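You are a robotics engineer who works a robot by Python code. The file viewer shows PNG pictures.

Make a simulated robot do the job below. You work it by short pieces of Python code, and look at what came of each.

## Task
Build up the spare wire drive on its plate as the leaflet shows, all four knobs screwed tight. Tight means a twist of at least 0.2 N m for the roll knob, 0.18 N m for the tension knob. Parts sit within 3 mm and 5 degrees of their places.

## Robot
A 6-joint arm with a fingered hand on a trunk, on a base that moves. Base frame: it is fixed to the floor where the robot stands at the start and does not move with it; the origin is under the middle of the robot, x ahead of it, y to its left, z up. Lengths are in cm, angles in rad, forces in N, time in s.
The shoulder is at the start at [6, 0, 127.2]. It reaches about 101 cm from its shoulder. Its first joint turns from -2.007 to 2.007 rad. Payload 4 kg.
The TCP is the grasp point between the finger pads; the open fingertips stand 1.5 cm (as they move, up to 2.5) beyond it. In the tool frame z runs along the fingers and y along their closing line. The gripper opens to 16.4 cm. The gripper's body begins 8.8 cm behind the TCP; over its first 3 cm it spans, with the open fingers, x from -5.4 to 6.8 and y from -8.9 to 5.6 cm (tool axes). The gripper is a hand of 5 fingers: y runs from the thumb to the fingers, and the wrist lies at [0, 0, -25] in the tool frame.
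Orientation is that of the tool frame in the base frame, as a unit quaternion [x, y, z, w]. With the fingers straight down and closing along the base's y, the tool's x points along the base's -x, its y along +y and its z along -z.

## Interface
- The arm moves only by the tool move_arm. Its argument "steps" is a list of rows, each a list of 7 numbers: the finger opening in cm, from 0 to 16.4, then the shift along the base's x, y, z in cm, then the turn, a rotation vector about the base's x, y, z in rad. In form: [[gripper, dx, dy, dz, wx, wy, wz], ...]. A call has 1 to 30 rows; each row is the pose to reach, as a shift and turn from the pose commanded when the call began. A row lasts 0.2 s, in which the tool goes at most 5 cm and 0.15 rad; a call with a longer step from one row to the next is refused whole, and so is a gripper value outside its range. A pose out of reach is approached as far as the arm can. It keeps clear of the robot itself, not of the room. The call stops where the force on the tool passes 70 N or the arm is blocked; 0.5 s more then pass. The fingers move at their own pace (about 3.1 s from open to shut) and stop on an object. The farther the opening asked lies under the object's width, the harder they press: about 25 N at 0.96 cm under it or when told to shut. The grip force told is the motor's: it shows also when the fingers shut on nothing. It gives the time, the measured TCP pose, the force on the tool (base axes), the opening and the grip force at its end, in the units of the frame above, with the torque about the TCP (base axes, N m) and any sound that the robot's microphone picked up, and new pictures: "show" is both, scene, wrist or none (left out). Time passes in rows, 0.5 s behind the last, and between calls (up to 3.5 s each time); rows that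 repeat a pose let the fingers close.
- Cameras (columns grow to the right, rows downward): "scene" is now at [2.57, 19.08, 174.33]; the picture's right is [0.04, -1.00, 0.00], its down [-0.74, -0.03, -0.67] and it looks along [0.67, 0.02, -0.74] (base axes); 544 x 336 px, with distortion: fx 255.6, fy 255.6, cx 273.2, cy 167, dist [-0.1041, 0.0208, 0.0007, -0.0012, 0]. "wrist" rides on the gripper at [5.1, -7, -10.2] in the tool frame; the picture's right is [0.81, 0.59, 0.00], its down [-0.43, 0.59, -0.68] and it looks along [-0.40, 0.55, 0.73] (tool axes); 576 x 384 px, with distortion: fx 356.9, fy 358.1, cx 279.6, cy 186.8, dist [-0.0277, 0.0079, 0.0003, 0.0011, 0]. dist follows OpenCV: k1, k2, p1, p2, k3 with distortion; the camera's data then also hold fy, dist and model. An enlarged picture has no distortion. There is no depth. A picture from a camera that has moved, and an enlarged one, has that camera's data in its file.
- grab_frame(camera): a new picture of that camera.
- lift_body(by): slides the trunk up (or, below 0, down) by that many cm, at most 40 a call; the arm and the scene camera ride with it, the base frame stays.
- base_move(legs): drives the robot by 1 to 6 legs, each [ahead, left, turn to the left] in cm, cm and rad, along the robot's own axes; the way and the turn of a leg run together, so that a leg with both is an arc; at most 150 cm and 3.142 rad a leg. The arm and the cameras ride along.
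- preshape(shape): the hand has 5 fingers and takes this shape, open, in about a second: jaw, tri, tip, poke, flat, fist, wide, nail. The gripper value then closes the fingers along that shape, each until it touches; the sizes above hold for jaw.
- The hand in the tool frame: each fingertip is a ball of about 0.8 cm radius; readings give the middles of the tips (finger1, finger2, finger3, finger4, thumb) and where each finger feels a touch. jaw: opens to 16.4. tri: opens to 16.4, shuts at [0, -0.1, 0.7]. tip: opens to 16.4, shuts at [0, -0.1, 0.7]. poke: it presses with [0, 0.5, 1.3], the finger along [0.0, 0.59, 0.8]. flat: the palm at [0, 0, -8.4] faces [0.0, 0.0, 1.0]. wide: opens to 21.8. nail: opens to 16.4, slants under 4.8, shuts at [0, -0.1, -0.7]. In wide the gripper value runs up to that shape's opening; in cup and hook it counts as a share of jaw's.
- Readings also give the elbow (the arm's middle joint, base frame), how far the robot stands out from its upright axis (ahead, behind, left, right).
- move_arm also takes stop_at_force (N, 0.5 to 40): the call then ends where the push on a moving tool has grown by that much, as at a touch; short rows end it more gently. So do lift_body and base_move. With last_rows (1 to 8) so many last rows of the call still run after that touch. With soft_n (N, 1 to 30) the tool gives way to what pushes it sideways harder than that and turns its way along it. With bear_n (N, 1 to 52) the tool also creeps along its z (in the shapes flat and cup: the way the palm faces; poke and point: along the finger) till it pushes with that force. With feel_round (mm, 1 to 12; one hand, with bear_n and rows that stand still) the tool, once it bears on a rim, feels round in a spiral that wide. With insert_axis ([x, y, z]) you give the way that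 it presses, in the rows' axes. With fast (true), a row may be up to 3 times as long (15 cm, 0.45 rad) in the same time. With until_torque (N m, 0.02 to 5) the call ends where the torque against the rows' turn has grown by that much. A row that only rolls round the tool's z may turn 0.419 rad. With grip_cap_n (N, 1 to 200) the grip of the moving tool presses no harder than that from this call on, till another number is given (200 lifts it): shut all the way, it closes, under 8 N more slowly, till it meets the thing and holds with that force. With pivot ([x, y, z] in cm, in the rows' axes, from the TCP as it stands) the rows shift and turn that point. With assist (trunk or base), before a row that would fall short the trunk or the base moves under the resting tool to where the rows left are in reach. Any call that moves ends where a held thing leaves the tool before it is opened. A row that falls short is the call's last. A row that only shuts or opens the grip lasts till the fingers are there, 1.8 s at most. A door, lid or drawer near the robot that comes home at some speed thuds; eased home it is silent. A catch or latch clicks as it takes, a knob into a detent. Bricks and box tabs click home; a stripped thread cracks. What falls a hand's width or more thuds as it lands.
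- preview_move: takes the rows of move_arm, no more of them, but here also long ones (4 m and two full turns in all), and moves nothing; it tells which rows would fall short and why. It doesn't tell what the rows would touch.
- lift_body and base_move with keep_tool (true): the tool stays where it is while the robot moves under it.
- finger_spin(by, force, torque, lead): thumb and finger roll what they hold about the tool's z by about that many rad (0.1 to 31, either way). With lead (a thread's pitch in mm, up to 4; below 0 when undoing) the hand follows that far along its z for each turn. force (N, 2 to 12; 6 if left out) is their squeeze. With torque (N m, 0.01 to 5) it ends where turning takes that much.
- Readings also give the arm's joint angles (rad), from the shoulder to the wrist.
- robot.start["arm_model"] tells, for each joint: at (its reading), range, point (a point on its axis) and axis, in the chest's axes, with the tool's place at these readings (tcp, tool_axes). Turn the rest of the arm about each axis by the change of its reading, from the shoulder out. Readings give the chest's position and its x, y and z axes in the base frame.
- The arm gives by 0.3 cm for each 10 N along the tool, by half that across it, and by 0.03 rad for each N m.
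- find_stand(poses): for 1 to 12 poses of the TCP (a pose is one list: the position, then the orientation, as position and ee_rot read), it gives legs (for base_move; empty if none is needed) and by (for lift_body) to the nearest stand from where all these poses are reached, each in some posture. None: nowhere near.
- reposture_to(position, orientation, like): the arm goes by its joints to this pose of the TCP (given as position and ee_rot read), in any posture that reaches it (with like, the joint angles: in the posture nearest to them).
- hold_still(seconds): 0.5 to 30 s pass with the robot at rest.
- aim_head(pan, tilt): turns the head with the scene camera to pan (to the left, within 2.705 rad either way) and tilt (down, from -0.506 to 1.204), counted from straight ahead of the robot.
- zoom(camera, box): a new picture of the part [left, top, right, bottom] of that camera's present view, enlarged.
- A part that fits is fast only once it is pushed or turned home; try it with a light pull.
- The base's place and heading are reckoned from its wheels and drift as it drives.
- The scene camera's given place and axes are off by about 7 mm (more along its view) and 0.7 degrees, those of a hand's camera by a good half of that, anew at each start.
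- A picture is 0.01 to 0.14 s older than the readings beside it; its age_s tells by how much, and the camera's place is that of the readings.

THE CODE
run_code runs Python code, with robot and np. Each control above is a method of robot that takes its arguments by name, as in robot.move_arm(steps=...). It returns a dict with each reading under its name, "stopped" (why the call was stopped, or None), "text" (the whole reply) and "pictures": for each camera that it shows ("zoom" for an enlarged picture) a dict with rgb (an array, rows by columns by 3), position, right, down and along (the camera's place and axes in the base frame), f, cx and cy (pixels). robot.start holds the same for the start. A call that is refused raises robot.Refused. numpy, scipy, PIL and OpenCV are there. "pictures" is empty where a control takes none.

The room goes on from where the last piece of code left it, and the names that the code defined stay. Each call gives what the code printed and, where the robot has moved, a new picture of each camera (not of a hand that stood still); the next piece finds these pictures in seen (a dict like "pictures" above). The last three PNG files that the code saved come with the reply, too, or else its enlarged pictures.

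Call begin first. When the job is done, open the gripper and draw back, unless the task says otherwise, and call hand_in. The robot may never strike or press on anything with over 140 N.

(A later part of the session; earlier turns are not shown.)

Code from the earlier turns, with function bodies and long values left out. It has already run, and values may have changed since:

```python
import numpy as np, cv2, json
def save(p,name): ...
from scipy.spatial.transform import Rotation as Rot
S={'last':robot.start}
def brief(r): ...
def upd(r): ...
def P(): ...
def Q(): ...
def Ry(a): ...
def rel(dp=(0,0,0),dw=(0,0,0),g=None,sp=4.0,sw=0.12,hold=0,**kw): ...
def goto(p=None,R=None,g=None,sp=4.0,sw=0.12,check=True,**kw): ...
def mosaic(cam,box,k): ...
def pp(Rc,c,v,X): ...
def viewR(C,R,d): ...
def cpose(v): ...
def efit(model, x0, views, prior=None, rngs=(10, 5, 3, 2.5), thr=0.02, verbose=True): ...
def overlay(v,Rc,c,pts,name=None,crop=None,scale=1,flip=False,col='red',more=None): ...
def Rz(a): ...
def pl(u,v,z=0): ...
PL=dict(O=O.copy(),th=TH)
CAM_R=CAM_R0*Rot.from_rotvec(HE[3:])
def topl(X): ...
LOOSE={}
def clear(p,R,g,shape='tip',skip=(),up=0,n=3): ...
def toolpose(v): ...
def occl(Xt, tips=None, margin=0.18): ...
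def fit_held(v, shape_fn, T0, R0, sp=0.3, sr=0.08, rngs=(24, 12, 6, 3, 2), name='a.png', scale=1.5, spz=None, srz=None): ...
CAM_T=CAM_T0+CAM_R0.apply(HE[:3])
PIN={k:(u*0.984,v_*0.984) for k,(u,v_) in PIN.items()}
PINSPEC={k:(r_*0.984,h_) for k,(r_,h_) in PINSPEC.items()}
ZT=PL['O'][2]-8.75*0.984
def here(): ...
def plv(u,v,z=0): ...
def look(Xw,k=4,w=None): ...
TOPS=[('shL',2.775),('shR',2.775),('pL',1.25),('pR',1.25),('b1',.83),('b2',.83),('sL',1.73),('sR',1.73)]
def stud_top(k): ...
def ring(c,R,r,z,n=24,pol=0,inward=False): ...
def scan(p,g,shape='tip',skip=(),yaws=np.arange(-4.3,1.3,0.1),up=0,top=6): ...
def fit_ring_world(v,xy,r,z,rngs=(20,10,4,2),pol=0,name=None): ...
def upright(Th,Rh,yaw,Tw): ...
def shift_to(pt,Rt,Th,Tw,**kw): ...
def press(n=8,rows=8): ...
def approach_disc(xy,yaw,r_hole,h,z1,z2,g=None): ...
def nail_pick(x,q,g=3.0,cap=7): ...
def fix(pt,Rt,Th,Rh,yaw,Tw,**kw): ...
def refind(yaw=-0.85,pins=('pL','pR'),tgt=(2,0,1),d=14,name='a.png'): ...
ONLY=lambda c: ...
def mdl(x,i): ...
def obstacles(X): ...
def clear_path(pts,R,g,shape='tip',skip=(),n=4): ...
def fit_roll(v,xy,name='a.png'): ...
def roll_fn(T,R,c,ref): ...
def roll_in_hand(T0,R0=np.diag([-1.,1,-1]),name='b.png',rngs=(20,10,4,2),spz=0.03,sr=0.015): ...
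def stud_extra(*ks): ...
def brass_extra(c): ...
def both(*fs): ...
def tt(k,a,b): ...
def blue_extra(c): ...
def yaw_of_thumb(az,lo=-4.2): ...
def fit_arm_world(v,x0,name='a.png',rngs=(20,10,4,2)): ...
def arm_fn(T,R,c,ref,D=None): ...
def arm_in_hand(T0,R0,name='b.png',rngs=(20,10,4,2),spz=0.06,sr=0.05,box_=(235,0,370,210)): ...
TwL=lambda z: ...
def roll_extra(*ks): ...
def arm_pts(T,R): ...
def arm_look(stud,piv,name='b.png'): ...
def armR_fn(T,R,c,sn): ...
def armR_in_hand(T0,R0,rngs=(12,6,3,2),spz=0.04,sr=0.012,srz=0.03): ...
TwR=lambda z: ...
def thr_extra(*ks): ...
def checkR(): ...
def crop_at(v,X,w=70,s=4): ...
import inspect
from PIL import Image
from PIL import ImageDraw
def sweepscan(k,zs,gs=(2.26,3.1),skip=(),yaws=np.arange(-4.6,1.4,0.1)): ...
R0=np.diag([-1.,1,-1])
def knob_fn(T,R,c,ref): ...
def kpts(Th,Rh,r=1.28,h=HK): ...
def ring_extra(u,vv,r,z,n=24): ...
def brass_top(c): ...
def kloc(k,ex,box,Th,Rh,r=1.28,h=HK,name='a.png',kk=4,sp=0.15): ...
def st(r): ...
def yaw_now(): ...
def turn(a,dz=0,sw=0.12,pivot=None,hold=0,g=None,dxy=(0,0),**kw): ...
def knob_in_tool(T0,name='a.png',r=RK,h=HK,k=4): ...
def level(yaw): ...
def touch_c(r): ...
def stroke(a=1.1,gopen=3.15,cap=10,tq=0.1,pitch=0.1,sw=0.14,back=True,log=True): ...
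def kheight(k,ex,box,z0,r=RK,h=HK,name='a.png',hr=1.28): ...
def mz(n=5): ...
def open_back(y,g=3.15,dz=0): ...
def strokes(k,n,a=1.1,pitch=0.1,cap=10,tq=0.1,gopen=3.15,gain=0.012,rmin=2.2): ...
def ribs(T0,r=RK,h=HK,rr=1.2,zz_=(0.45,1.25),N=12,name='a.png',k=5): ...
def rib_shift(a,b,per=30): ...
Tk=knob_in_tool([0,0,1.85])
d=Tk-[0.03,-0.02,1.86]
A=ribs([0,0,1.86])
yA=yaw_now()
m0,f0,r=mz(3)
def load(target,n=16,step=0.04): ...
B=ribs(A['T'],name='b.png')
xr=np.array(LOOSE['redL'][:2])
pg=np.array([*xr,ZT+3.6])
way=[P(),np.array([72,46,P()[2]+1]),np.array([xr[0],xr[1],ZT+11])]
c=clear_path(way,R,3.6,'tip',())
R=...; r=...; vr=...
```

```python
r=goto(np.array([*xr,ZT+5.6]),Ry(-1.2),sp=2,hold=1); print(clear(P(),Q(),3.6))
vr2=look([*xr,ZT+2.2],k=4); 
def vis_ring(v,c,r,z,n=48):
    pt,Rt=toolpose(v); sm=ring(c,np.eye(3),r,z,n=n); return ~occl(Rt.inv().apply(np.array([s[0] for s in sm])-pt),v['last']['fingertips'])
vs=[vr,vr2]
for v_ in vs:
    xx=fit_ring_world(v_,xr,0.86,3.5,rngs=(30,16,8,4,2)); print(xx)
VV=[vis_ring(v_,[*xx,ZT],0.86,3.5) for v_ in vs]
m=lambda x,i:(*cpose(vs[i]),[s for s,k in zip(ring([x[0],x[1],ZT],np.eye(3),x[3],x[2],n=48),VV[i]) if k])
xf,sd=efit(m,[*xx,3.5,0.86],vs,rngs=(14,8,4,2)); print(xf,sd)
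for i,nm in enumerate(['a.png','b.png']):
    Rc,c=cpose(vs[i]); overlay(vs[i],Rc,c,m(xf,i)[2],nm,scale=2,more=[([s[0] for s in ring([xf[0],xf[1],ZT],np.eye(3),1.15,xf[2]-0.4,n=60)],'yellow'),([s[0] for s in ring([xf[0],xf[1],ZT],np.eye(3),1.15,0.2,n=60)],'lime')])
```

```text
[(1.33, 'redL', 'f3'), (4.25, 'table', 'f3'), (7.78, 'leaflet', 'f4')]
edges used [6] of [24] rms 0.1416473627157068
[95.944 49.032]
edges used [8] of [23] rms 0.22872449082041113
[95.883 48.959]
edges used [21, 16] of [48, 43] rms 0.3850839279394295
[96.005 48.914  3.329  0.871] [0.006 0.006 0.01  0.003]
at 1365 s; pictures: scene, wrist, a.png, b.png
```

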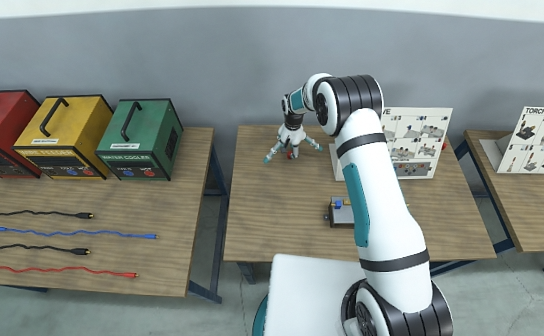

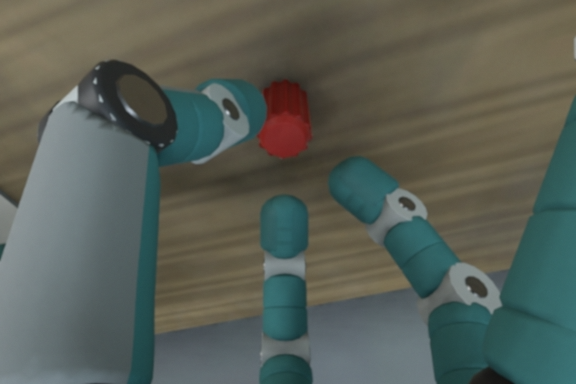

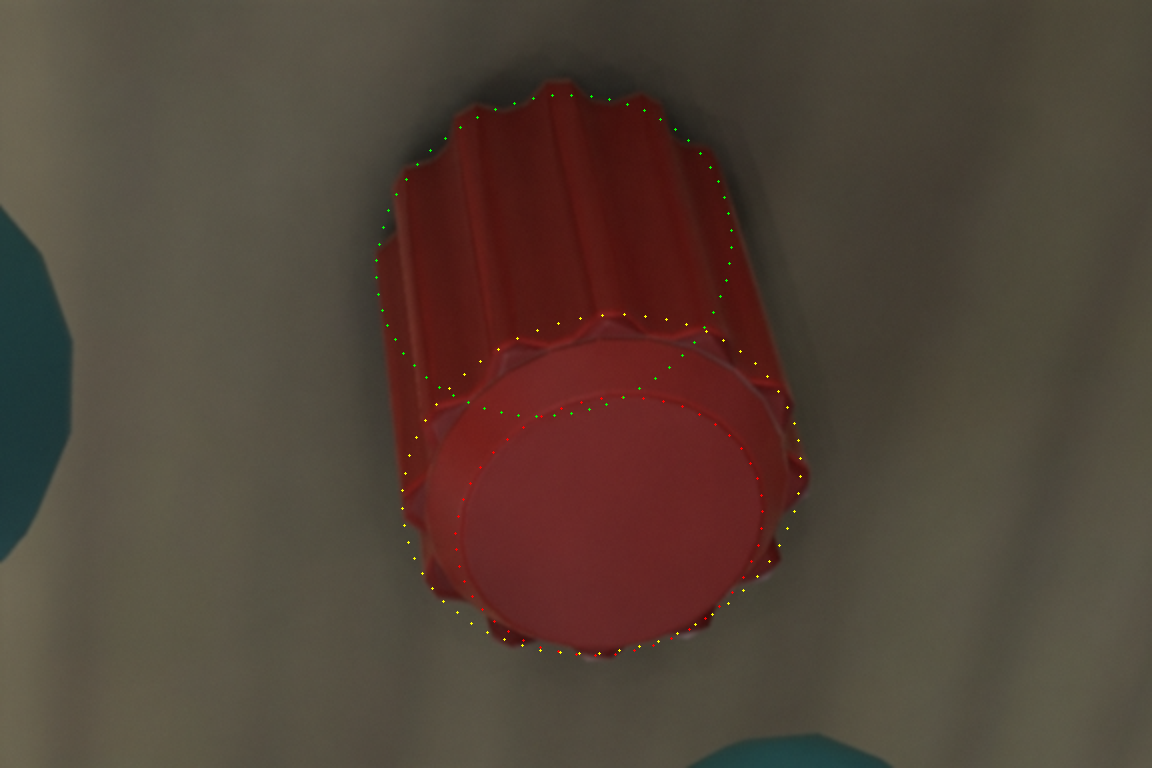

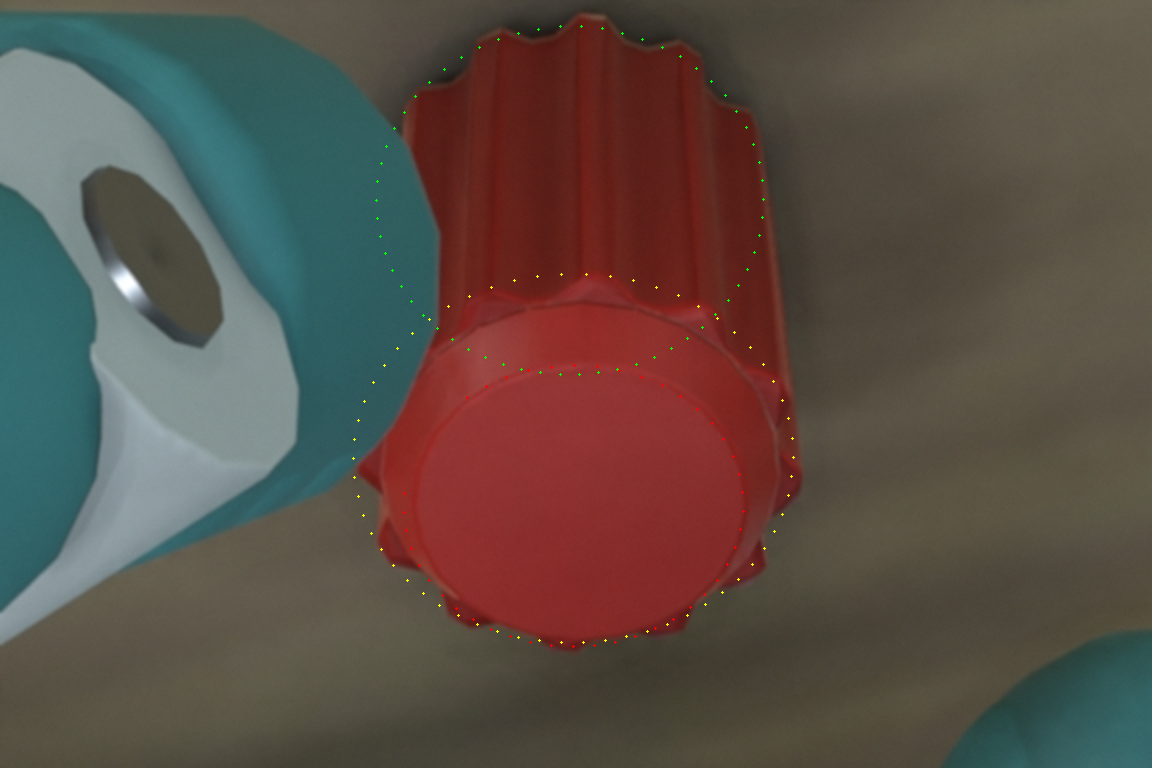

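```python
HR,RR=3.2,0.845
for z in(4.12,4.45,4.8):
    print('z',z); sweepscan('sL',[z],gs=(2.0,3.0),skip=('sL','barL'),yaws=np.arange(-4.6,-0.6,0.1))
xr=xf[:2]; q,Rt=here()
r=goto(np.array([*xr,ZT+5.6]),Ry(-2.4),sp=2,hold=1)
v=look([*xr,ZT+2.6],k=4); x3=fit_ring_world(v,xr,RR,HR+0.12,rngs=(24,10,4,2),name='a.png'); pt,Rt=toolpose(v); q,_=here(); print(x3,x3-pt[:2],q[2]-ZT)
r=rel([*(x3-pt[:2]),ZT+3.4-q[2]],sp=0.8,hold=1,stop_at_force=4); brief(r)
Tk=knob_in_tool([0,0,3.28],r=RR,h=HR,name='b.png')
```

```text
z 4.12
-4.6 (0.52, 'blue', 'f3') | -4.5 (0.64, 'knobLtop', 'f2') | -4.4 (0.55, 'knobLtop', 'f2') | -4.3 (0.52, 'knobLtop', 'f2') | -4.2 (0.57, 'knobLtop', 'f2') | -4.1 (0.69, 'knobLtop', 'f2') | -4.0 (0.88, 'knobLtop', 'f2') | -3.9 (0.94, 'rollerL', 'f2') | -3.8 (0.9, 'rollerL', 'f2') | -3.7 (0.89, 'rollerL', 'f2') | -3.6 (0.9, 'rollerL', 'f2') | -3.5 (0.88, 'blue', 'th') | -3.4 (0.68, 'blue', 'th') | -3.3 (0.47, 'blue', 'th') | -3.2 (0.27, 'blue', 'th') | -3.1 (0.09, 'blue', 'th') | -3.0 (-0.06, 'blue', 'th') | -2.9 (-0.16, 'blue', 'th') | -2.8 (-0.17, 'blue', 'th') | -2.7 (-0.14, 'blue', 'th') | -2.6 (-0.09, 'blue', 'th') | -2.5 (-0.01, 'blue', 'th') | -2.4 (0.08, 'blue', 'th') | -2.3 (0.2, 'blue', 'th') | -2.2 (0.34, 'blue', 'th') | -2.1 (0.49, 'blue', 'th') | -2.0 (0.67, 'blue', 'th') | -1.9 (0.86, 'blue', 'th') | -1.8 (1.07, 'blue', 'th') | -1.7 (0.28, 'knobR', 'f4') | -1.6 (-0.48, 'knobRtop', 'f4') | -1.5 (-0.62, 'knobR', 'f4') | -1.4 (-0.48, 'knobRtop', 'f4') | -1.3 (0.28, 'knobR', 'f4') | -1.2 (0.47, 'boltR', 'f4') | -1.1 (0.56, 'boltR', 'f4') | -1.0 (0.85, 'rollerR', 'f4') | -0.9 (0.71, 'blue', 'f2') | -0.8 (0.5, 'blue', 'f2') | -0.7 (0.3, 'blue', 'f2') | 
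z 4.45
-4.6 (0.7, 'blue', 'f3') | -4.5 (0.86, 'blue', 'f3') | -4.4 (0.8, 'knobLtop', 'f2') | -4.3 (0.78, 'knobLtop', 'f2') | -4.2 (0.82, 'knobLtop', 'f2') | -4.1 (0.93, 'knobLtop', 'f2') | -4.0 (1.1, 'knobLtop', 'f2') | -3.9 (1.22, 'rollerL', 'f2') | -3.8 (1.19, 'rollerL', 'f2') | -3.7 (1.17, 'rollerL', 'f2') | -3.6 (1.18, 'blue', 'th') | -3.5 (1.02, 'blue', 'th') | -3.4 (0.84, 'blue', 'th') | -3.3 (0.65, 'blue', 'th') | -3.2 (0.48, 'blue', 'th') | -3.1 (0.33, 'blue', 'th') | -3.0 (0.21, 'blue', 'th') | -2.9 (0.15, 'blue', 'th') | -2.8 (0.14, 'blue', 'th') | -2.7 (0.16, 'blue', 'th') | -2.6 (0.2, 'blue', 'th') | -2.5 (0.25, 'blue', 'th') | -2.4 (0.32, 'blue', 'th') | -2.3 (0.42, 'blue', 'th') | -2.2 (0.54, 'blue', 'th') | -2.1 (0.68, 'blue', 'th') | -2.0 (0.83, 'blue', 'th') | -1.9 (1.01, 'blue', 'th') | -1.8 (1.2, 'blue', 'th') | -1.7 (0.43, 'knobR', 'f4') | -1.6 (-0.19, 'knobRtop', 'f4') | -1.5 (-0.5, 'knobRtop', 'f4') | -1.4 (-0.19, 'knobRtop', 'f4') | -1.3 (0.43, 'knobR', 'f4') | -1.2 (0.67, 'brass', 'f4') | -1.1 (0.86, 'boltR', 'f4') | -1.0 (1.04, 'blue', 'f2') | -0.9 (0.86, 'blue', 'f2') | -0.8 (0.67, 'blue', 'f2') | -0.7 (0.5, 'blue', 'f2') | 
z 4.8
-4.6 (0.93, 'blue', 'f3') | -4.5 (1.07, 'blue', 'f3') | -4.4 (1.06, 'knobLtop', 'f2') | -4.3 (1.04, 'knobLtop', 'f2') | -4.2 (1.07, 'knobLtop', 'f2') | -4.1 (1.17, 'knobLtop', 'f2') | -4.0 (1.32, 'knobLtop', 'f2') | -3.9 (1.52, 'knobLtop', 'f2') | -3.8 (1.5, 'rollerL', 'f2') | -3.7 (1.49, 'rollerL', 'f2') | -3.6 (1.36, 'blue', 'th') | -3.5 (1.22, 'blue', 'th') | -3.4 (1.05, 'blue', 'th') | -3.3 (0.89, 'blue', 'th') | -3.2 (0.74, 'blue', 'th') | -3.1 (0.62, 'blue', 'th') | -3.0 (0.53, 'blue', 'th') | -2.9 (0.48, 'blue', 'th') | -2.8 (0.48, 'blue', 'th') | -2.7 (0.5, 'blue', 'th') | -2.6 (0.52, 'blue', 'th') | -2.5 (0.56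, 'blue', 'th') | -2.4 (0.62, 'blue', 'th') | -2.3 (0.7, 'blue', 'th') | -2.2 (0.79, 'blue', 'th') | -2.1 (0.91, 'blue', 'th') | -2.0 (1.05, 'blue', 'th') | -1.9 (1.21, 'blue', 'th') | -1.8 (1.37, 'knobR', 'f4') | -1.7 (0.61, 'knobR', 'f4') | -1.6 (-0.02, 'knobRtop', 'f4') | -1.5 (-0.24, 'knobRtop', 'f4') | -1.4 (-0.02, 'knobRtop', 'f4') | -1.3 (0.61, 'knobR', 'f4') | -1.2 (0.83, 'brass', 'f4') | -1.1 (1.18, 'boltR', 'f4') | -1.0 (1.24, 'blue', 'f2') | -0.9 (1.07, 'blue', 'f2') | -0.8 (0.91, 'blue', 'f2') | -0.7 (0.76, 'blue', 'f2') | 
edges used [16] of [24] rms 0.35359899234206693
[96.006 48.914] [-0.043 -0.033] 5.565816573084874
{'stopped': None, 'time_s': 1369.3, 'position': [96.02, 48.9, 85.35], 'ee_rot': [0.931, 0.366, -0.002, 0.003], 'force': [-0.6, 0.4, -0.2], 'wrist_torque': [0.02, -0.02, -0.01], 'width': 3.66, 'gripper_force': 0.0, 'joint angles': [-0.33, 1.136, 0.0, 1.299, -0.009, 0.707, 1.14]}
edges used [33] of [48] rms 0.4276301634607436 knob in tool [-0.019  0.021  3.257] plate [28.283 26.01  -8.403]
at 1369 s; pictures: scene, wrist, a.png, b.png
```

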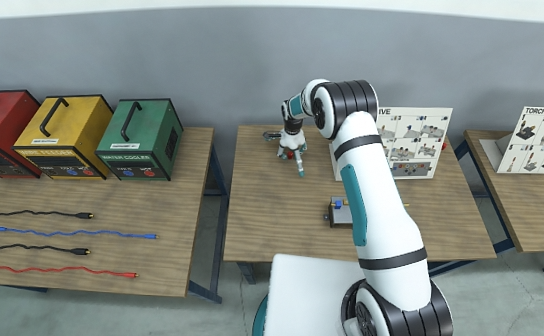

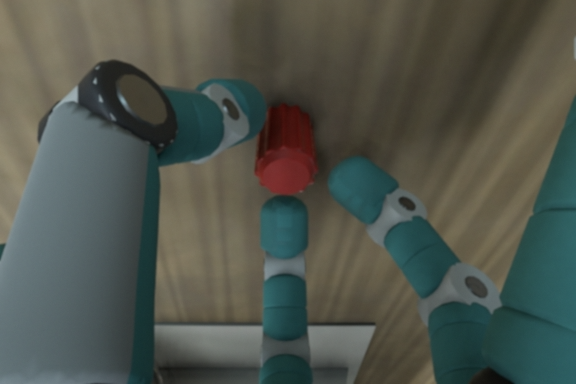

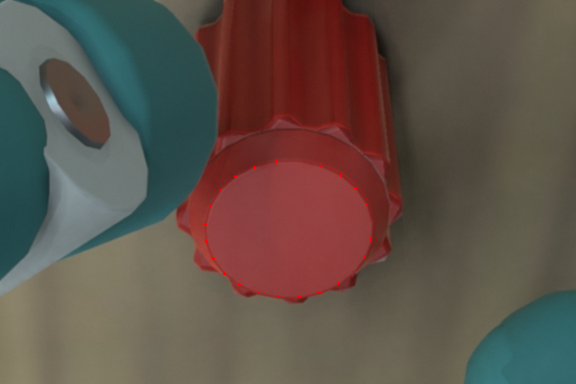

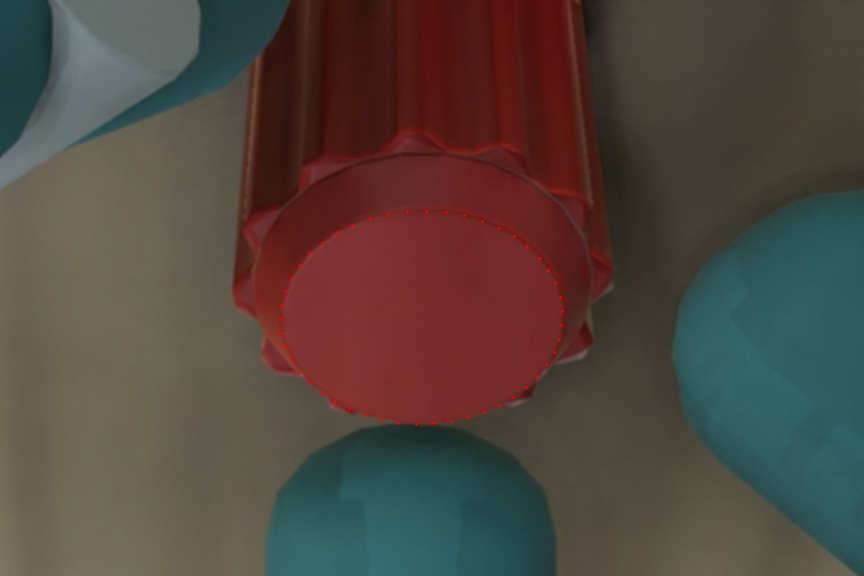

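```python
r=rel([0,0,-0.25],hold=1)
r=rel(g=0,hold=5,grip_cap_n=12); st(r); print(r['touch'],r['fingertips'])
r=upd(robot.move_arm(steps=[[0,0,0,0,0,0,0]]*5,bear_n=2.5)); st(r); zg=here()[0][2]-ZT; print(zg)
BOX=[236,92,336,212]
def red_fn(T,R,c,ref): return ring(T,R,RR,HR,n=48)
va=mosaic('wrist',BOX,5)
Tb,Rb=fit_held(va,red_fn,np.array([0,0,3.0]),R0,sp=0.3,spz=0.1,sr=0.01,srz=0.001,rngs=(14,6,3,2),name=None); print(Tb, Rb[:,2], 'top',Tb+Rb[:,2]*HR)
r=rel([0,0,7],sp=1.0,hold=1); st(r); print(r['touch'])
vb=mosaic('wrist',BOX,5)
Th,Rh=fit_held(vb,red_fn,Tb,R0,sp=0.3,spz=0.1,sr=0.1,srz=0.001,rngs=(14,6,3,2),name=None); print(Th, Rh[:,2], 'top',Th+Rh[:,2]*HR)
def draw_knob(v,T,R,rings):
    im=Image.fromarray(v['rgb']); d=ImageDraw.Draw(im)
    for r_,z_,col in rings:
        for u in pp(CAM_R.as_matrix(),CAM_T,v,np.array([s[0] for s in ring(T,R,r_,z_,n=60)])): d.ellipse([u[0]-.8,u[1]-.8,u[0]+.8,u[1]+.8],fill=col)
    return np.array(im)
RINGS=[(RR,HR,'cyan'),(1.17,2.8,'yellow'),(1.17,0.05,'lime')]
Image.fromarray(np.hstack([draw_knob(va,Tb,Rb,RINGS),draw_knob(vb,Tb,Rb,RINGS)])).save('a.png')
```

```text
{'mean force': [-0.02, 0.03, 0.07], 'force': [0.2, -0.8, -0.2], 'wrist_torque': [0.03, -0.01, -0.01], 'width': 1.89, 'gripper_force': 11.7} tcp [28.265 26.083 -5.406] t 1372.1
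[None, [0.61, 0.79, 0.56], [-0.72, 0.83, 0.69], None, [0.01, -1.19, 0.63]] [[9.53, -3.12, 0.35], [0.94, 1.24, 0.52], [-0.95, 1.26, 0.57], [-9.2, -2.99, 0.42], [0.08, -1.74, 0.54]]
{'mean force': [-0.2, 0.02, 1.32], 'force': [-0.3, 0.0, 2.6], 'wrist_torque': [-0.02, 0.02, -0.01], 'width': 1.89, 'gripper_force': 12.1} tcp [28.207 25.998 -5.576] t 1373.3
3.0249692907120362
edges used [25] of [48] rms 0.4674126026283914
held dx [-0.046 -0.014 -0.118 -0.008  0.001  0.   ] sd [0.033 0.036 0.031 0.005 0.006 0.001]
[-0.046 -0.014  2.882] [-0.001 -0.008 -1.   ] top [-0.048 -0.038 -0.318]
{'force': [-0.1, -0.7, -0.7], 'wrist_torque': [0.0, 0.0, -0.01], 'width': 1.89, 'gripper_force': 12.1} tcp [28.162 25.941  1.204] t 1375.1
[None, [0.57, 0.8, 0.62], [-0.68, 0.81, 0.5], None, [-0.01, -1.19, 0.58]]
edges used [24] of [48] rms 0.4158033551405484
held dx [ 0.077 -0.034 -0.042 -0.017  0.008 -0.   ] sd [0.03  0.036 0.027 0.008 0.007 0.001]
[ 0.031 -0.048  2.839] [-0.008 -0.017 -1.   ] top [ 0.006 -0.103 -0.36 ]
at 1375 s; pictures: scene, wrist, a.png
```

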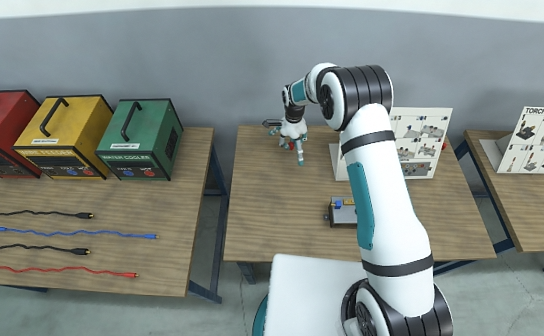

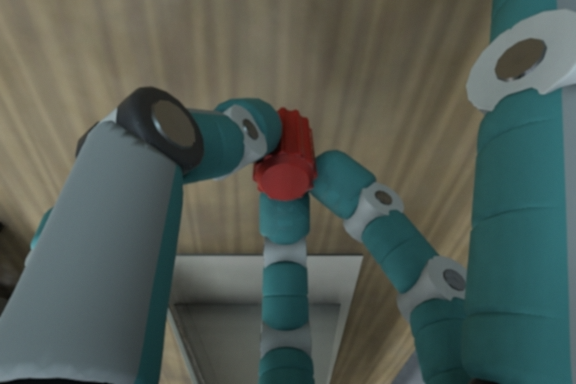

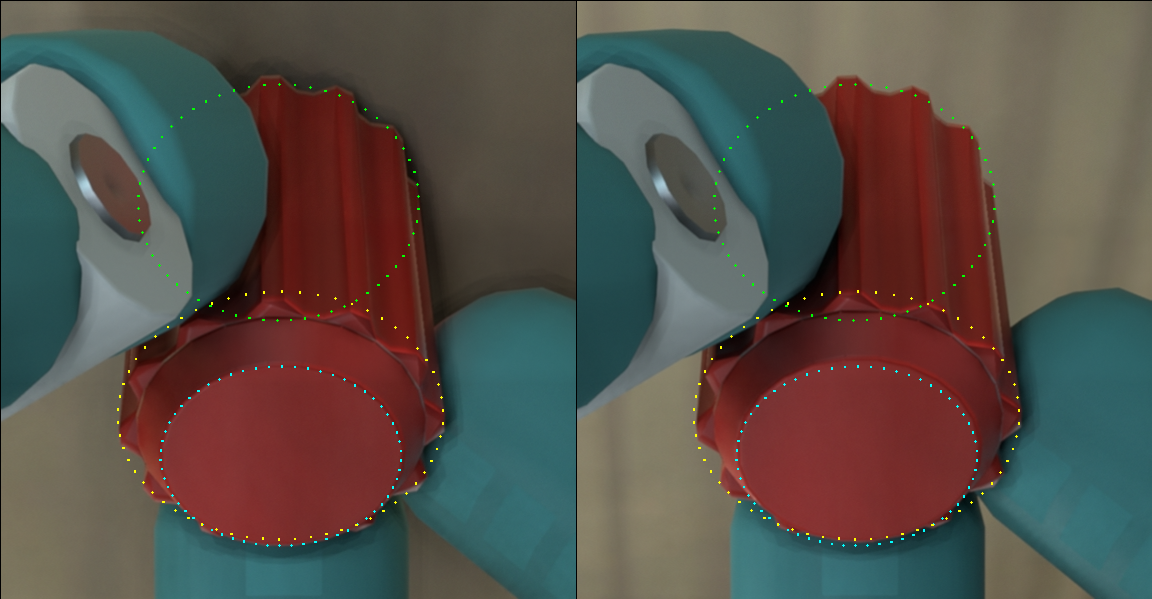

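```python
LOOSE.pop('redL')
Th=np.array([-0.04,-0.03,2.9]); Rh=Rot.from_rotvec([-0.008,-0.004,0]).as_matrix()@R0; print(Rh[:,2])
r=goto(np.array([88,47,102]),Ry(-2.6),sp=3.5); r=goto(np.array([73,42,103]),Ry(-3.3),sp=3.5)
p,Rn=upright(Th,Rh,-3.3,pl(*PIN['sL'],4.4))
print(clear_path([P(),p+[0,0,4],p],Rn,2.0))
r=goto(p+[0,0,4],Rn,sp=3); r=goto(p,Rn,sp=1.5,hold=1); brief(r); print(r['touch'])
v=look(pl(3,6,2.5),k=2); save(v,'a.png')
```

```text
[ 0.004 -0.008 -1.   ]
[(3.18, 'blue', 'th'), (3.27, 'knobLtop', 'f3'), (3.4, 'knobL', 'f3'), (4.05, 'rollerL', 'f2')]
{'stopped': None, 'time_s': 1380.5, 'position': [73.0, 28.24, 97.67], 'ee_rot': [0.997, -0.077, 0.003, -0.001], 'force': [-0.3, -0.1, -1.2], 'wrist_torque': [0.02, -0.03, 0.01], 'width': 1.79, 'gripper_force': 12.4, 'joint angles': [0.024, 0.401, 0.0, 2.34, 0.005, 0.393, 1.674]}
[None, [0.69, 0.76, 0.69], [-0.7, 0.81, 0.62], None, [0.02, -1.23, 0.59]]
at 1381 s; pictures: scene, wrist, a.png
```

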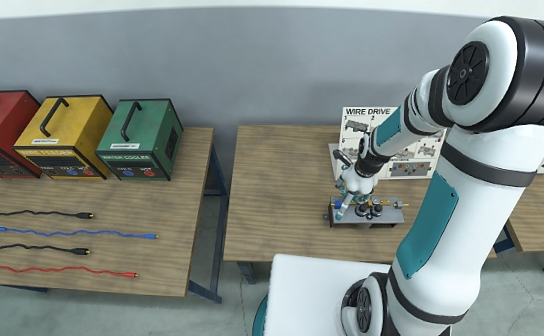

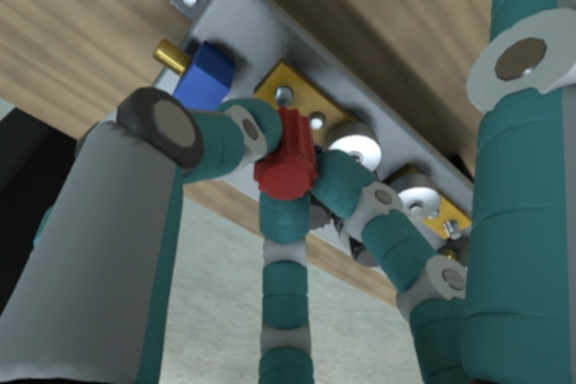

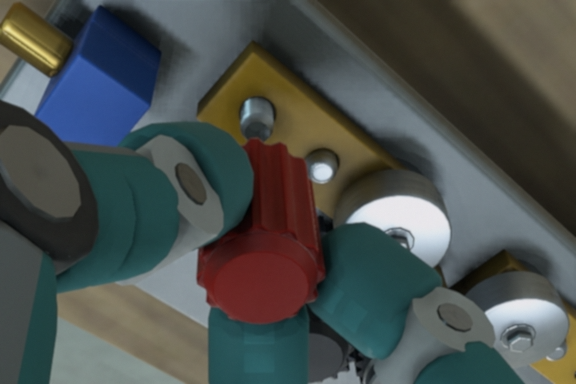

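```python
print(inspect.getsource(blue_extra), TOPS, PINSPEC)
def bar_extra(sg):
    def f(c):
        R=Rz(PL['th']); out=[]
        for t in np.linspace(4.6,8.3,8):
            for s in(1,-1): out.append((pl(3.452+s*1.09,sg*t,0.79),R@[0,1,0],R@[s,0,0],0))
        for t in np.linspace(-0.9,0.9,6): out.append((pl(3.452+t,sg*8.49,0.79),R@[1,0,0],R@[0,sg,0],0))
        return out
    return f
ex4=both(thr_extra('sL'),blue_extra,ring_extra(3.452,2.704,1.48,1.98,36),bar_extra(1))
pt,Rt,v,qk=kloc('sL',ex4,[150,20,400,190],Th,Rh,r=1.18,h=HR)
```

```text
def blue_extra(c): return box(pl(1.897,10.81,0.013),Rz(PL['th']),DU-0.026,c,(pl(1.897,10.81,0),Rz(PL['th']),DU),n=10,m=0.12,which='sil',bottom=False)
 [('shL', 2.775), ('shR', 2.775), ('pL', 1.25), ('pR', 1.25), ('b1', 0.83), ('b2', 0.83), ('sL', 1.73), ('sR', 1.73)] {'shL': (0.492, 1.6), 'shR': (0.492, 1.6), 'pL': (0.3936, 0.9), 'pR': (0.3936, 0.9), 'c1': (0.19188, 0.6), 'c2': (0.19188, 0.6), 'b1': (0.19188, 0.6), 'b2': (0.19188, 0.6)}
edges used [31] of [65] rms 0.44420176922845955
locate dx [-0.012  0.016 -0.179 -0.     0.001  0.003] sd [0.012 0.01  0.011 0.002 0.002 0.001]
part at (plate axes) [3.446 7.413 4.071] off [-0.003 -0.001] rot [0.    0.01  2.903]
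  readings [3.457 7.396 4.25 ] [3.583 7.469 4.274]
at 1381 s; pictures: a.png
```

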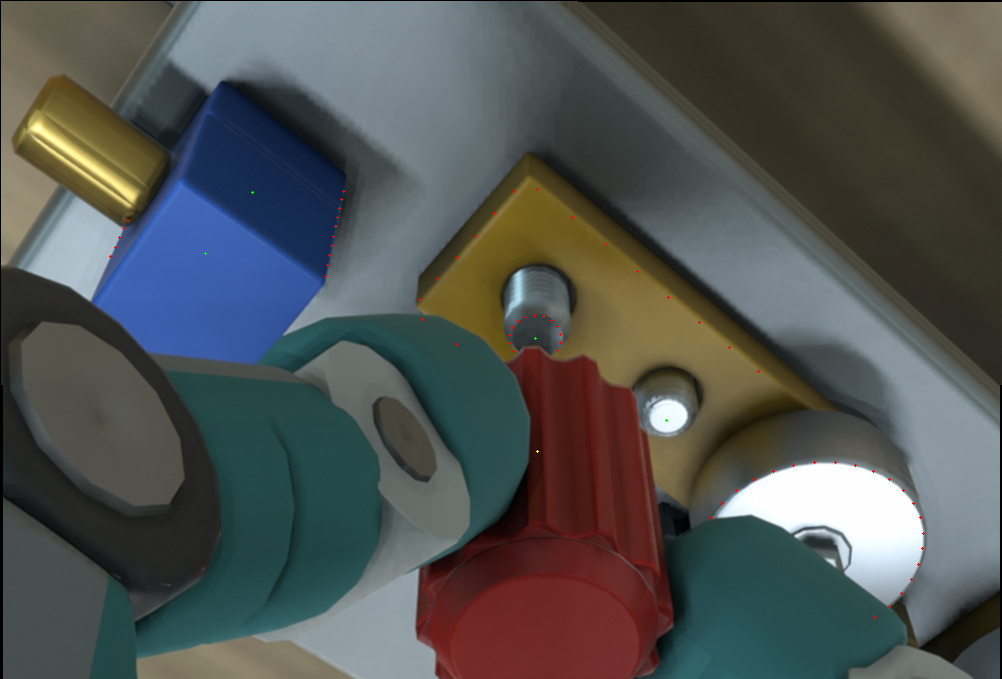

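```python
Rc,c=v['cp']
xp,sd=efit(lambda x,i:(Rc,c,ring(pl(*PIN['pL'],0),np.eye(3),x[0],x[1],n=24,pol=-1)),[0.22,1.2],[v],rngs=(8,4,2)); print(xp,sd)
r=shift_to(pt,Rt,Th,pl(*PIN['sL'],2.25),sp=0.8,hold=2); st(r)
ex4=both(blue_extra,ring_extra(3.452,2.704,1.48,1.98,36),ring_extra(*PIN['pL'],xp[0],xp[1],18),ring_extra(3.452,-2.704,1.48,1.98,36))
pt,Rt,v,qk=kloc('sL',ex4,[150,20,460,240],Th,Rh,r=1.18,h=HR)
```

```text
edges used [10] of [24] rms 0.417383310523634
[0.241 1.141] [0.004 0.007]
{'mean force': [0.38, 0.04, -0.05], 'force': [0.1, -0.9, -0.4], 'wrist_torque': [0.01, 0.02, -0.02], 'width': 1.79, 'gripper_force': 12.0} tcp [3.146 7.389 5.254] t 1381.6
edges used [30] of [45] rms 0.29960736763145074
locate dx [-0.099  0.044 -0.004  0.001  0.001  0.001] sd [0.012 0.015 0.026 0.002 0.002 0.001]
part at (plate axes) [3.267 7.526 2.353] off [-0.182  0.112] rot [ 0.    -0.003  2.902]
  readings [3.362 7.474 2.357] [3.131 7.453 2.354]
at 1382 s; pictures: scene, wrist, a.png
```

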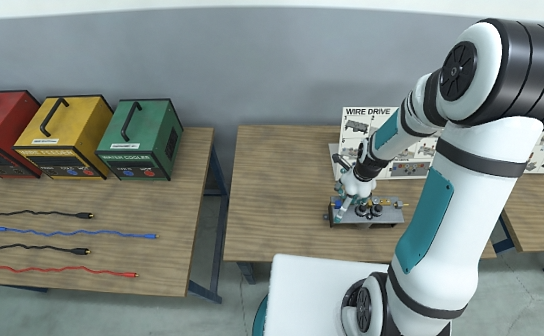

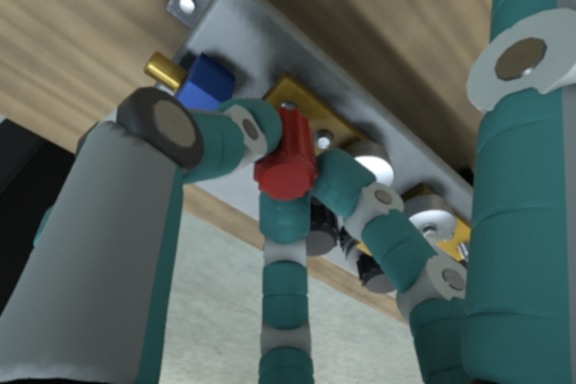

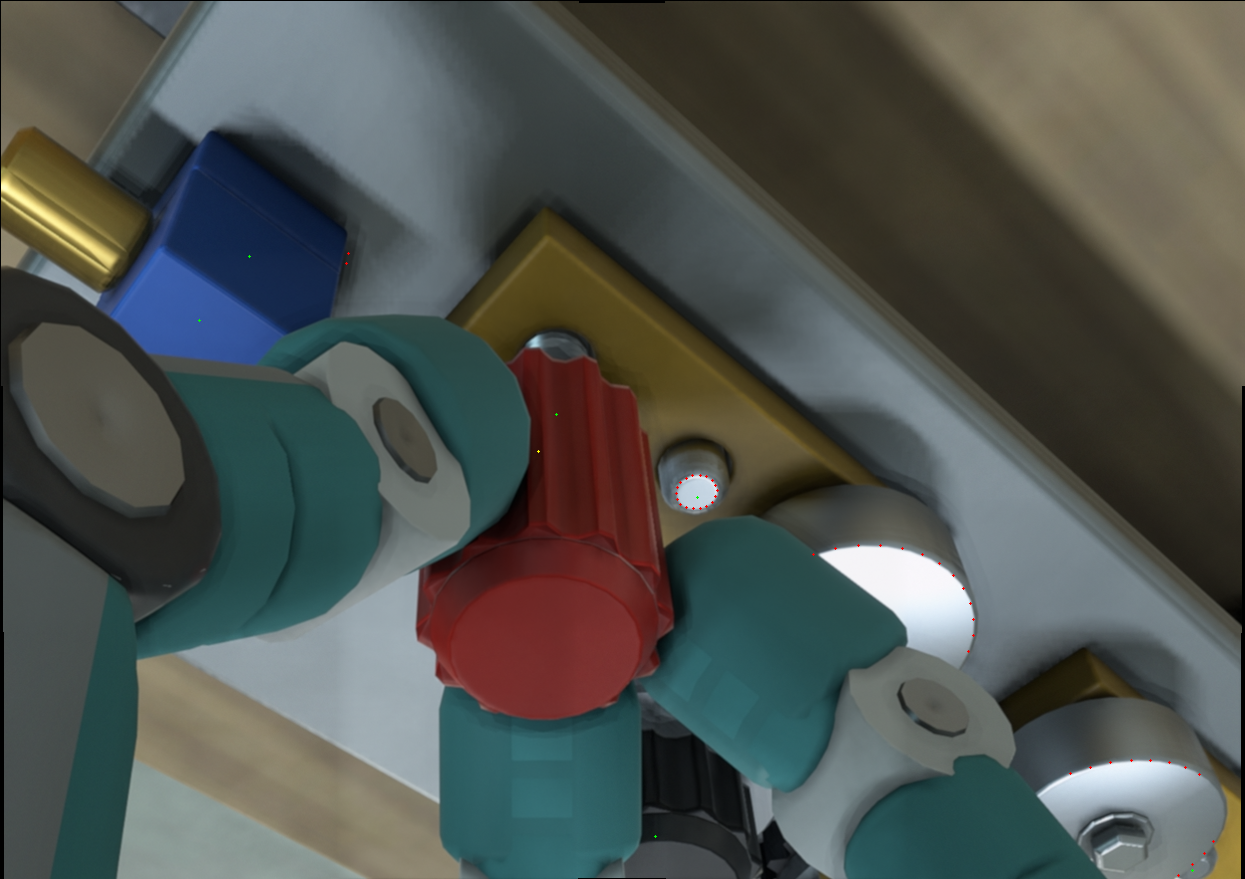

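```python
r=rel(plv(0.16,-0.1,-0.25),hold=2); st(r)
pt,Rt,v,qk=kloc('sL',ex4,[150,20,460,240],Th,Rh,r=1.18,h=HR)
```

```text
{'mean force': [-0.08, 0.01, -0.14], 'force': [-0.2, -0.3, -1.0], 'wrist_torque': [0.01, -0.01, 0.01], 'width': 1.79, 'gripper_force': 12.1} tcp [3.376 7.149 4.924] t 1382.3
edges used [24] of [38] rms 0.31608876944066466
locate dx [-0.007 -0.043 -0.065  0.     0.     0.001] sd [0.012 0.012 0.022 0.002 0.002 0.001]
part at (plate axes) [3.371 7.358 2.039] off [-0.078 -0.056] rot [ 0.    -0.001  2.902]
  readings [3.382 7.4   2.104] [3.361 7.209 2.024]
at 1382 s; pictures: scene, wrist, a.png
```

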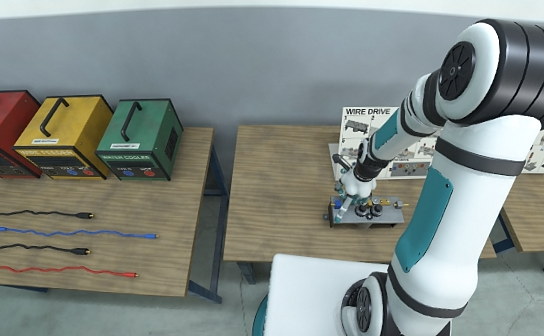

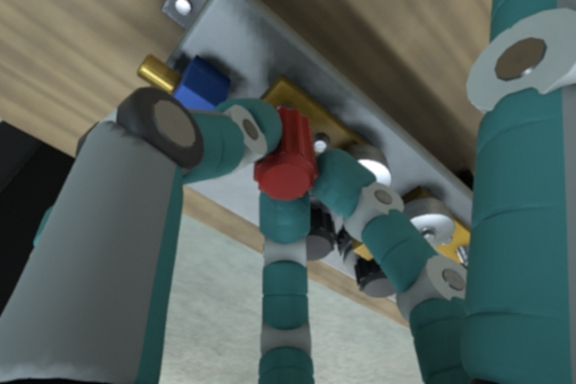

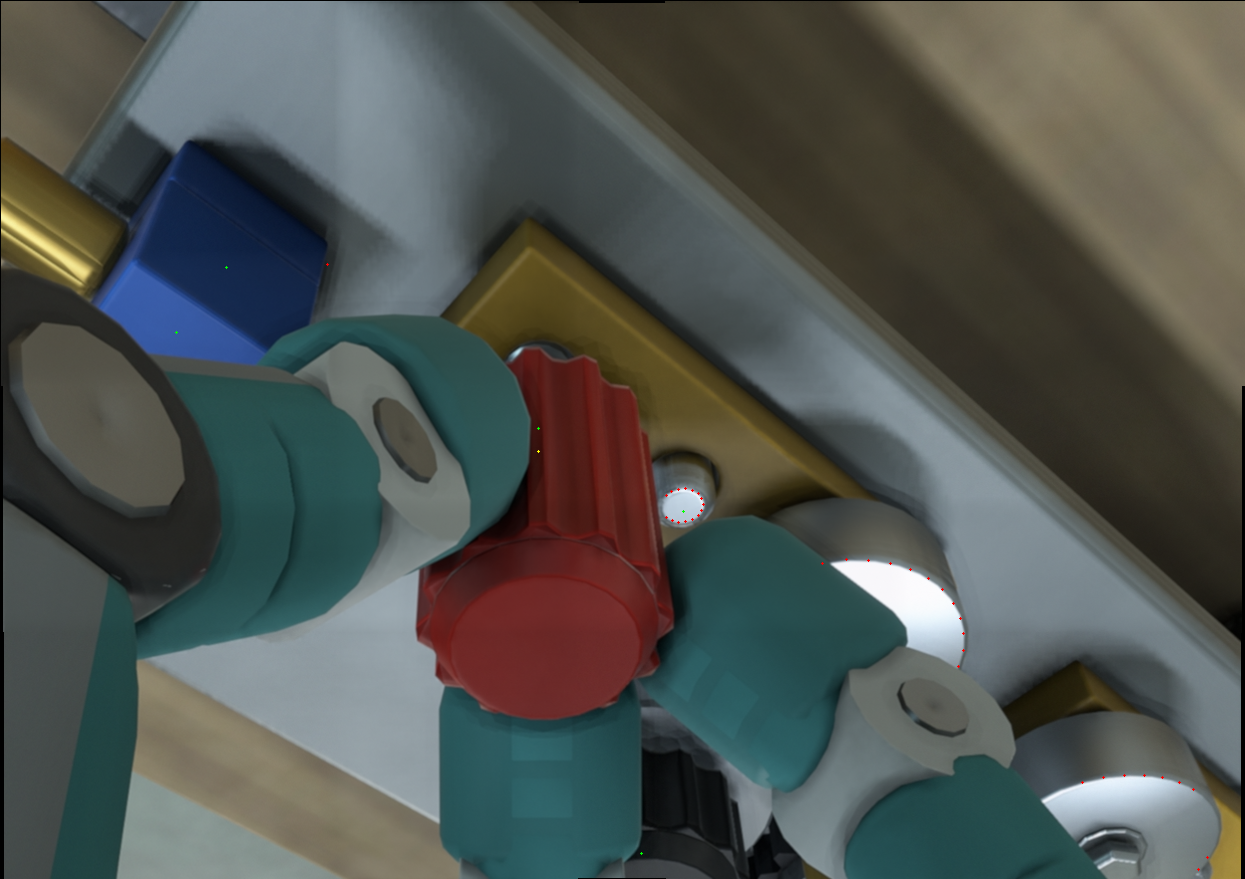

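```python
r=rel(plv(0.07,0.05,-0.1),hold=1); st(r)
r=rel([0,0,-0.8],sp=0.06,stop_at_force=1.6); st(r)
r=upd(robot.hold_still(seconds=0.6)); st(r)
pt,Rt,v,qk=kloc('sL',ex4,[150,20,460,240],Th,Rh,r=1.18,h=HR)
```

```text
{'force': [1.1, 0.0, 0.1], 'wrist_torque': [0.02, 0.03, -0.02], 'width': 1.85, 'gripper_force': 12.1} tcp [3.479 7.301 4.814] t 1383.2
STOPPED stopped in row 10: the force on the tool changed by as much as was asked; the commanded pose now lies on the row's line, as far along as the tool got
{'stopped': "stopped in row 10: the force on the tool changed by as much as was asked; the commanded pose now lies on the row's line, as far along as the tool got", 'force': [-1.1, -1.2, 0.3], 'wrist_torque': [-0.06, 0.05, 0.0], 'width': 1.84, 'gripper_force': 11.5} tcp [3.474 7.351 4.414] t 1385.7
{'mean force': [-0.84, -1.85, 0.12], 'force': [-1.6, -2.0, -0.2], 'wrist_torque': [-0.03, 0.04, -0.02], 'width': 1.84, 'gripper_force': 11.3} tcp [3.475 7.361 4.414] t 1386.3
edges used [8] of [21] rms 0.68411401506646
locate dx [ 0.145  0.188  0.104 -0.001 -0.    -0.001] sd [0.018 0.05  0.058 0.002 0.002 0.002]
part at (plate axes) [3.579 7.631 1.666] off [0.13  0.217] rot [0.    0.002 2.901]
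  readings [3.418 7.456 1.563] [3.459 7.417 1.514]
at 1386 s; pictures: scene, wrist, a.png
```

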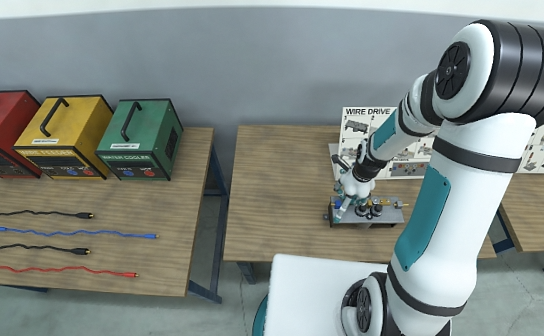

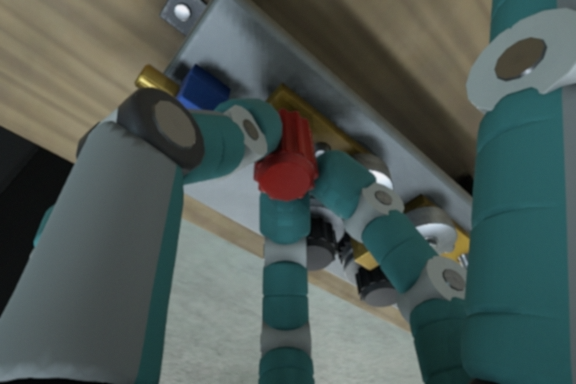

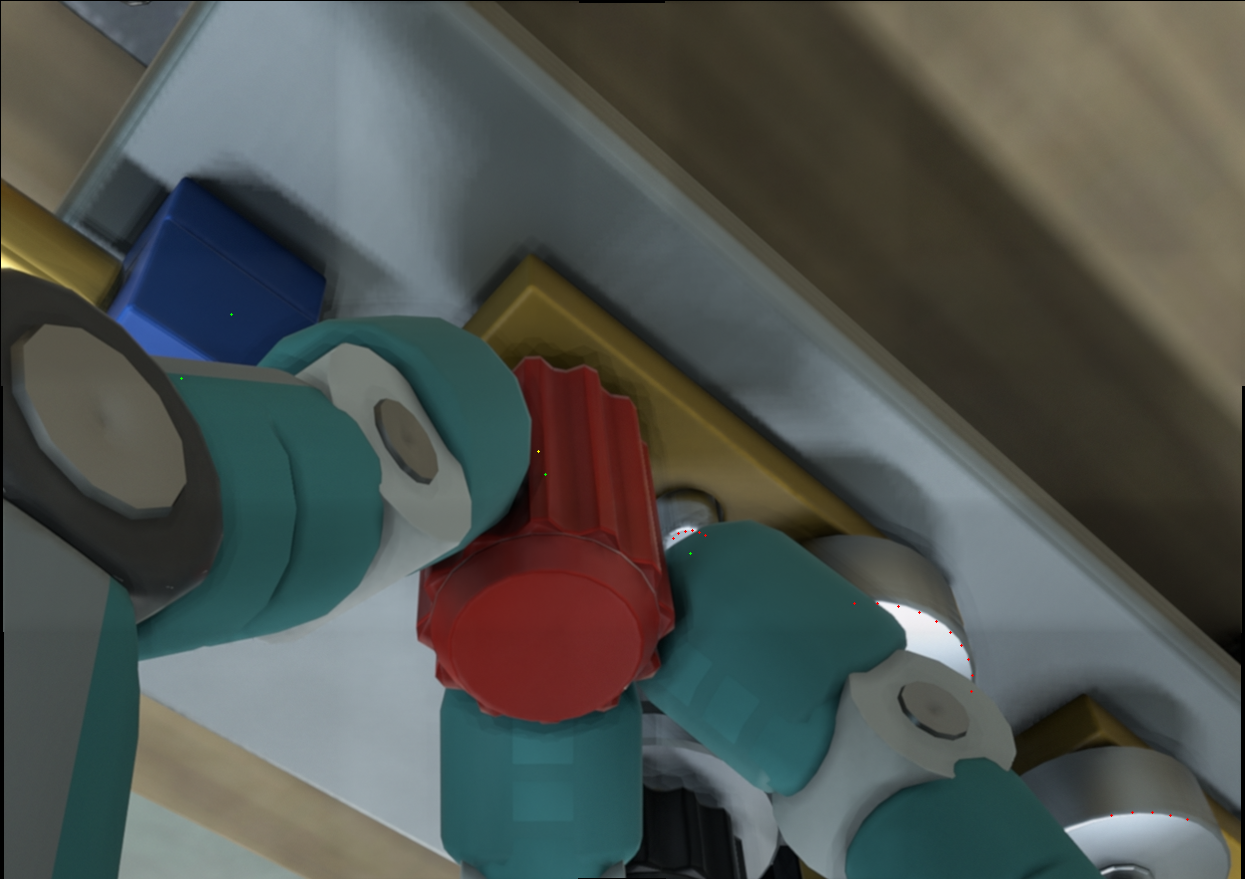

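```python
r=rel([-0.06,-0.11,0],hold=3); st(r)
r=upd(robot.move_arm(steps=[[0,0,0,0,0,0,0]]*6,bear_n=2.5)); st(r); print(r['touch'])
vb=mosaic('wrist',BOX,5); Image.fromarray(np.hstack([draw_knob(va,Tb,Rb,RINGS),draw_knob(vb,Tb,Rb,RINGS)])).save('a.png')
T2_,R2_=fit_held(vb,red_fn,Th,R0,sp=0.3,spz=0.1,sr=0.1,srz=0.001,rngs=(14,6,3,2),name=None); print(T2_,Q().apply(R2_[:,2]),topl(P()+Q().apply(T2_)))
```

```text
{'mean force': [-0.67, -0.48, -0.36], 'force': [-0.1, -1.1, -0.3], 'wrist_torque': [-0.04, -0.01, -0.02], 'width': 1.84, 'gripper_force': 11.6} tcp [3.48  7.311 4.424] t 1387.2
{'mean force': [-1.39, -0.22, 1.02], 'force': [-1.4, 1.0, 2.2], 'wrist_torque': [0.02, 0.01, 0.0], 'width': 1.84, 'gripper_force': 12.1} tcp [3.401 7.207 4.294] t 1388.6
[None, [0.56, 0.8, 0.63], [-0.71, 0.79, 0.57], None, [0.0, -1.23, 0.57]]
edges used [29] of [48] rms 0.4268130991009354
held dx [-0.048  0.042 -0.005 -0.017 -0.009  0.   ] sd [0.032 0.035 0.029 0.006 0.006 0.001]
[-0.088  0.012  2.895] [0.007 0.008 1.   ] [3.328 7.238 1.399]
at 1389 s; pictures: scene, wrist, a.png
```

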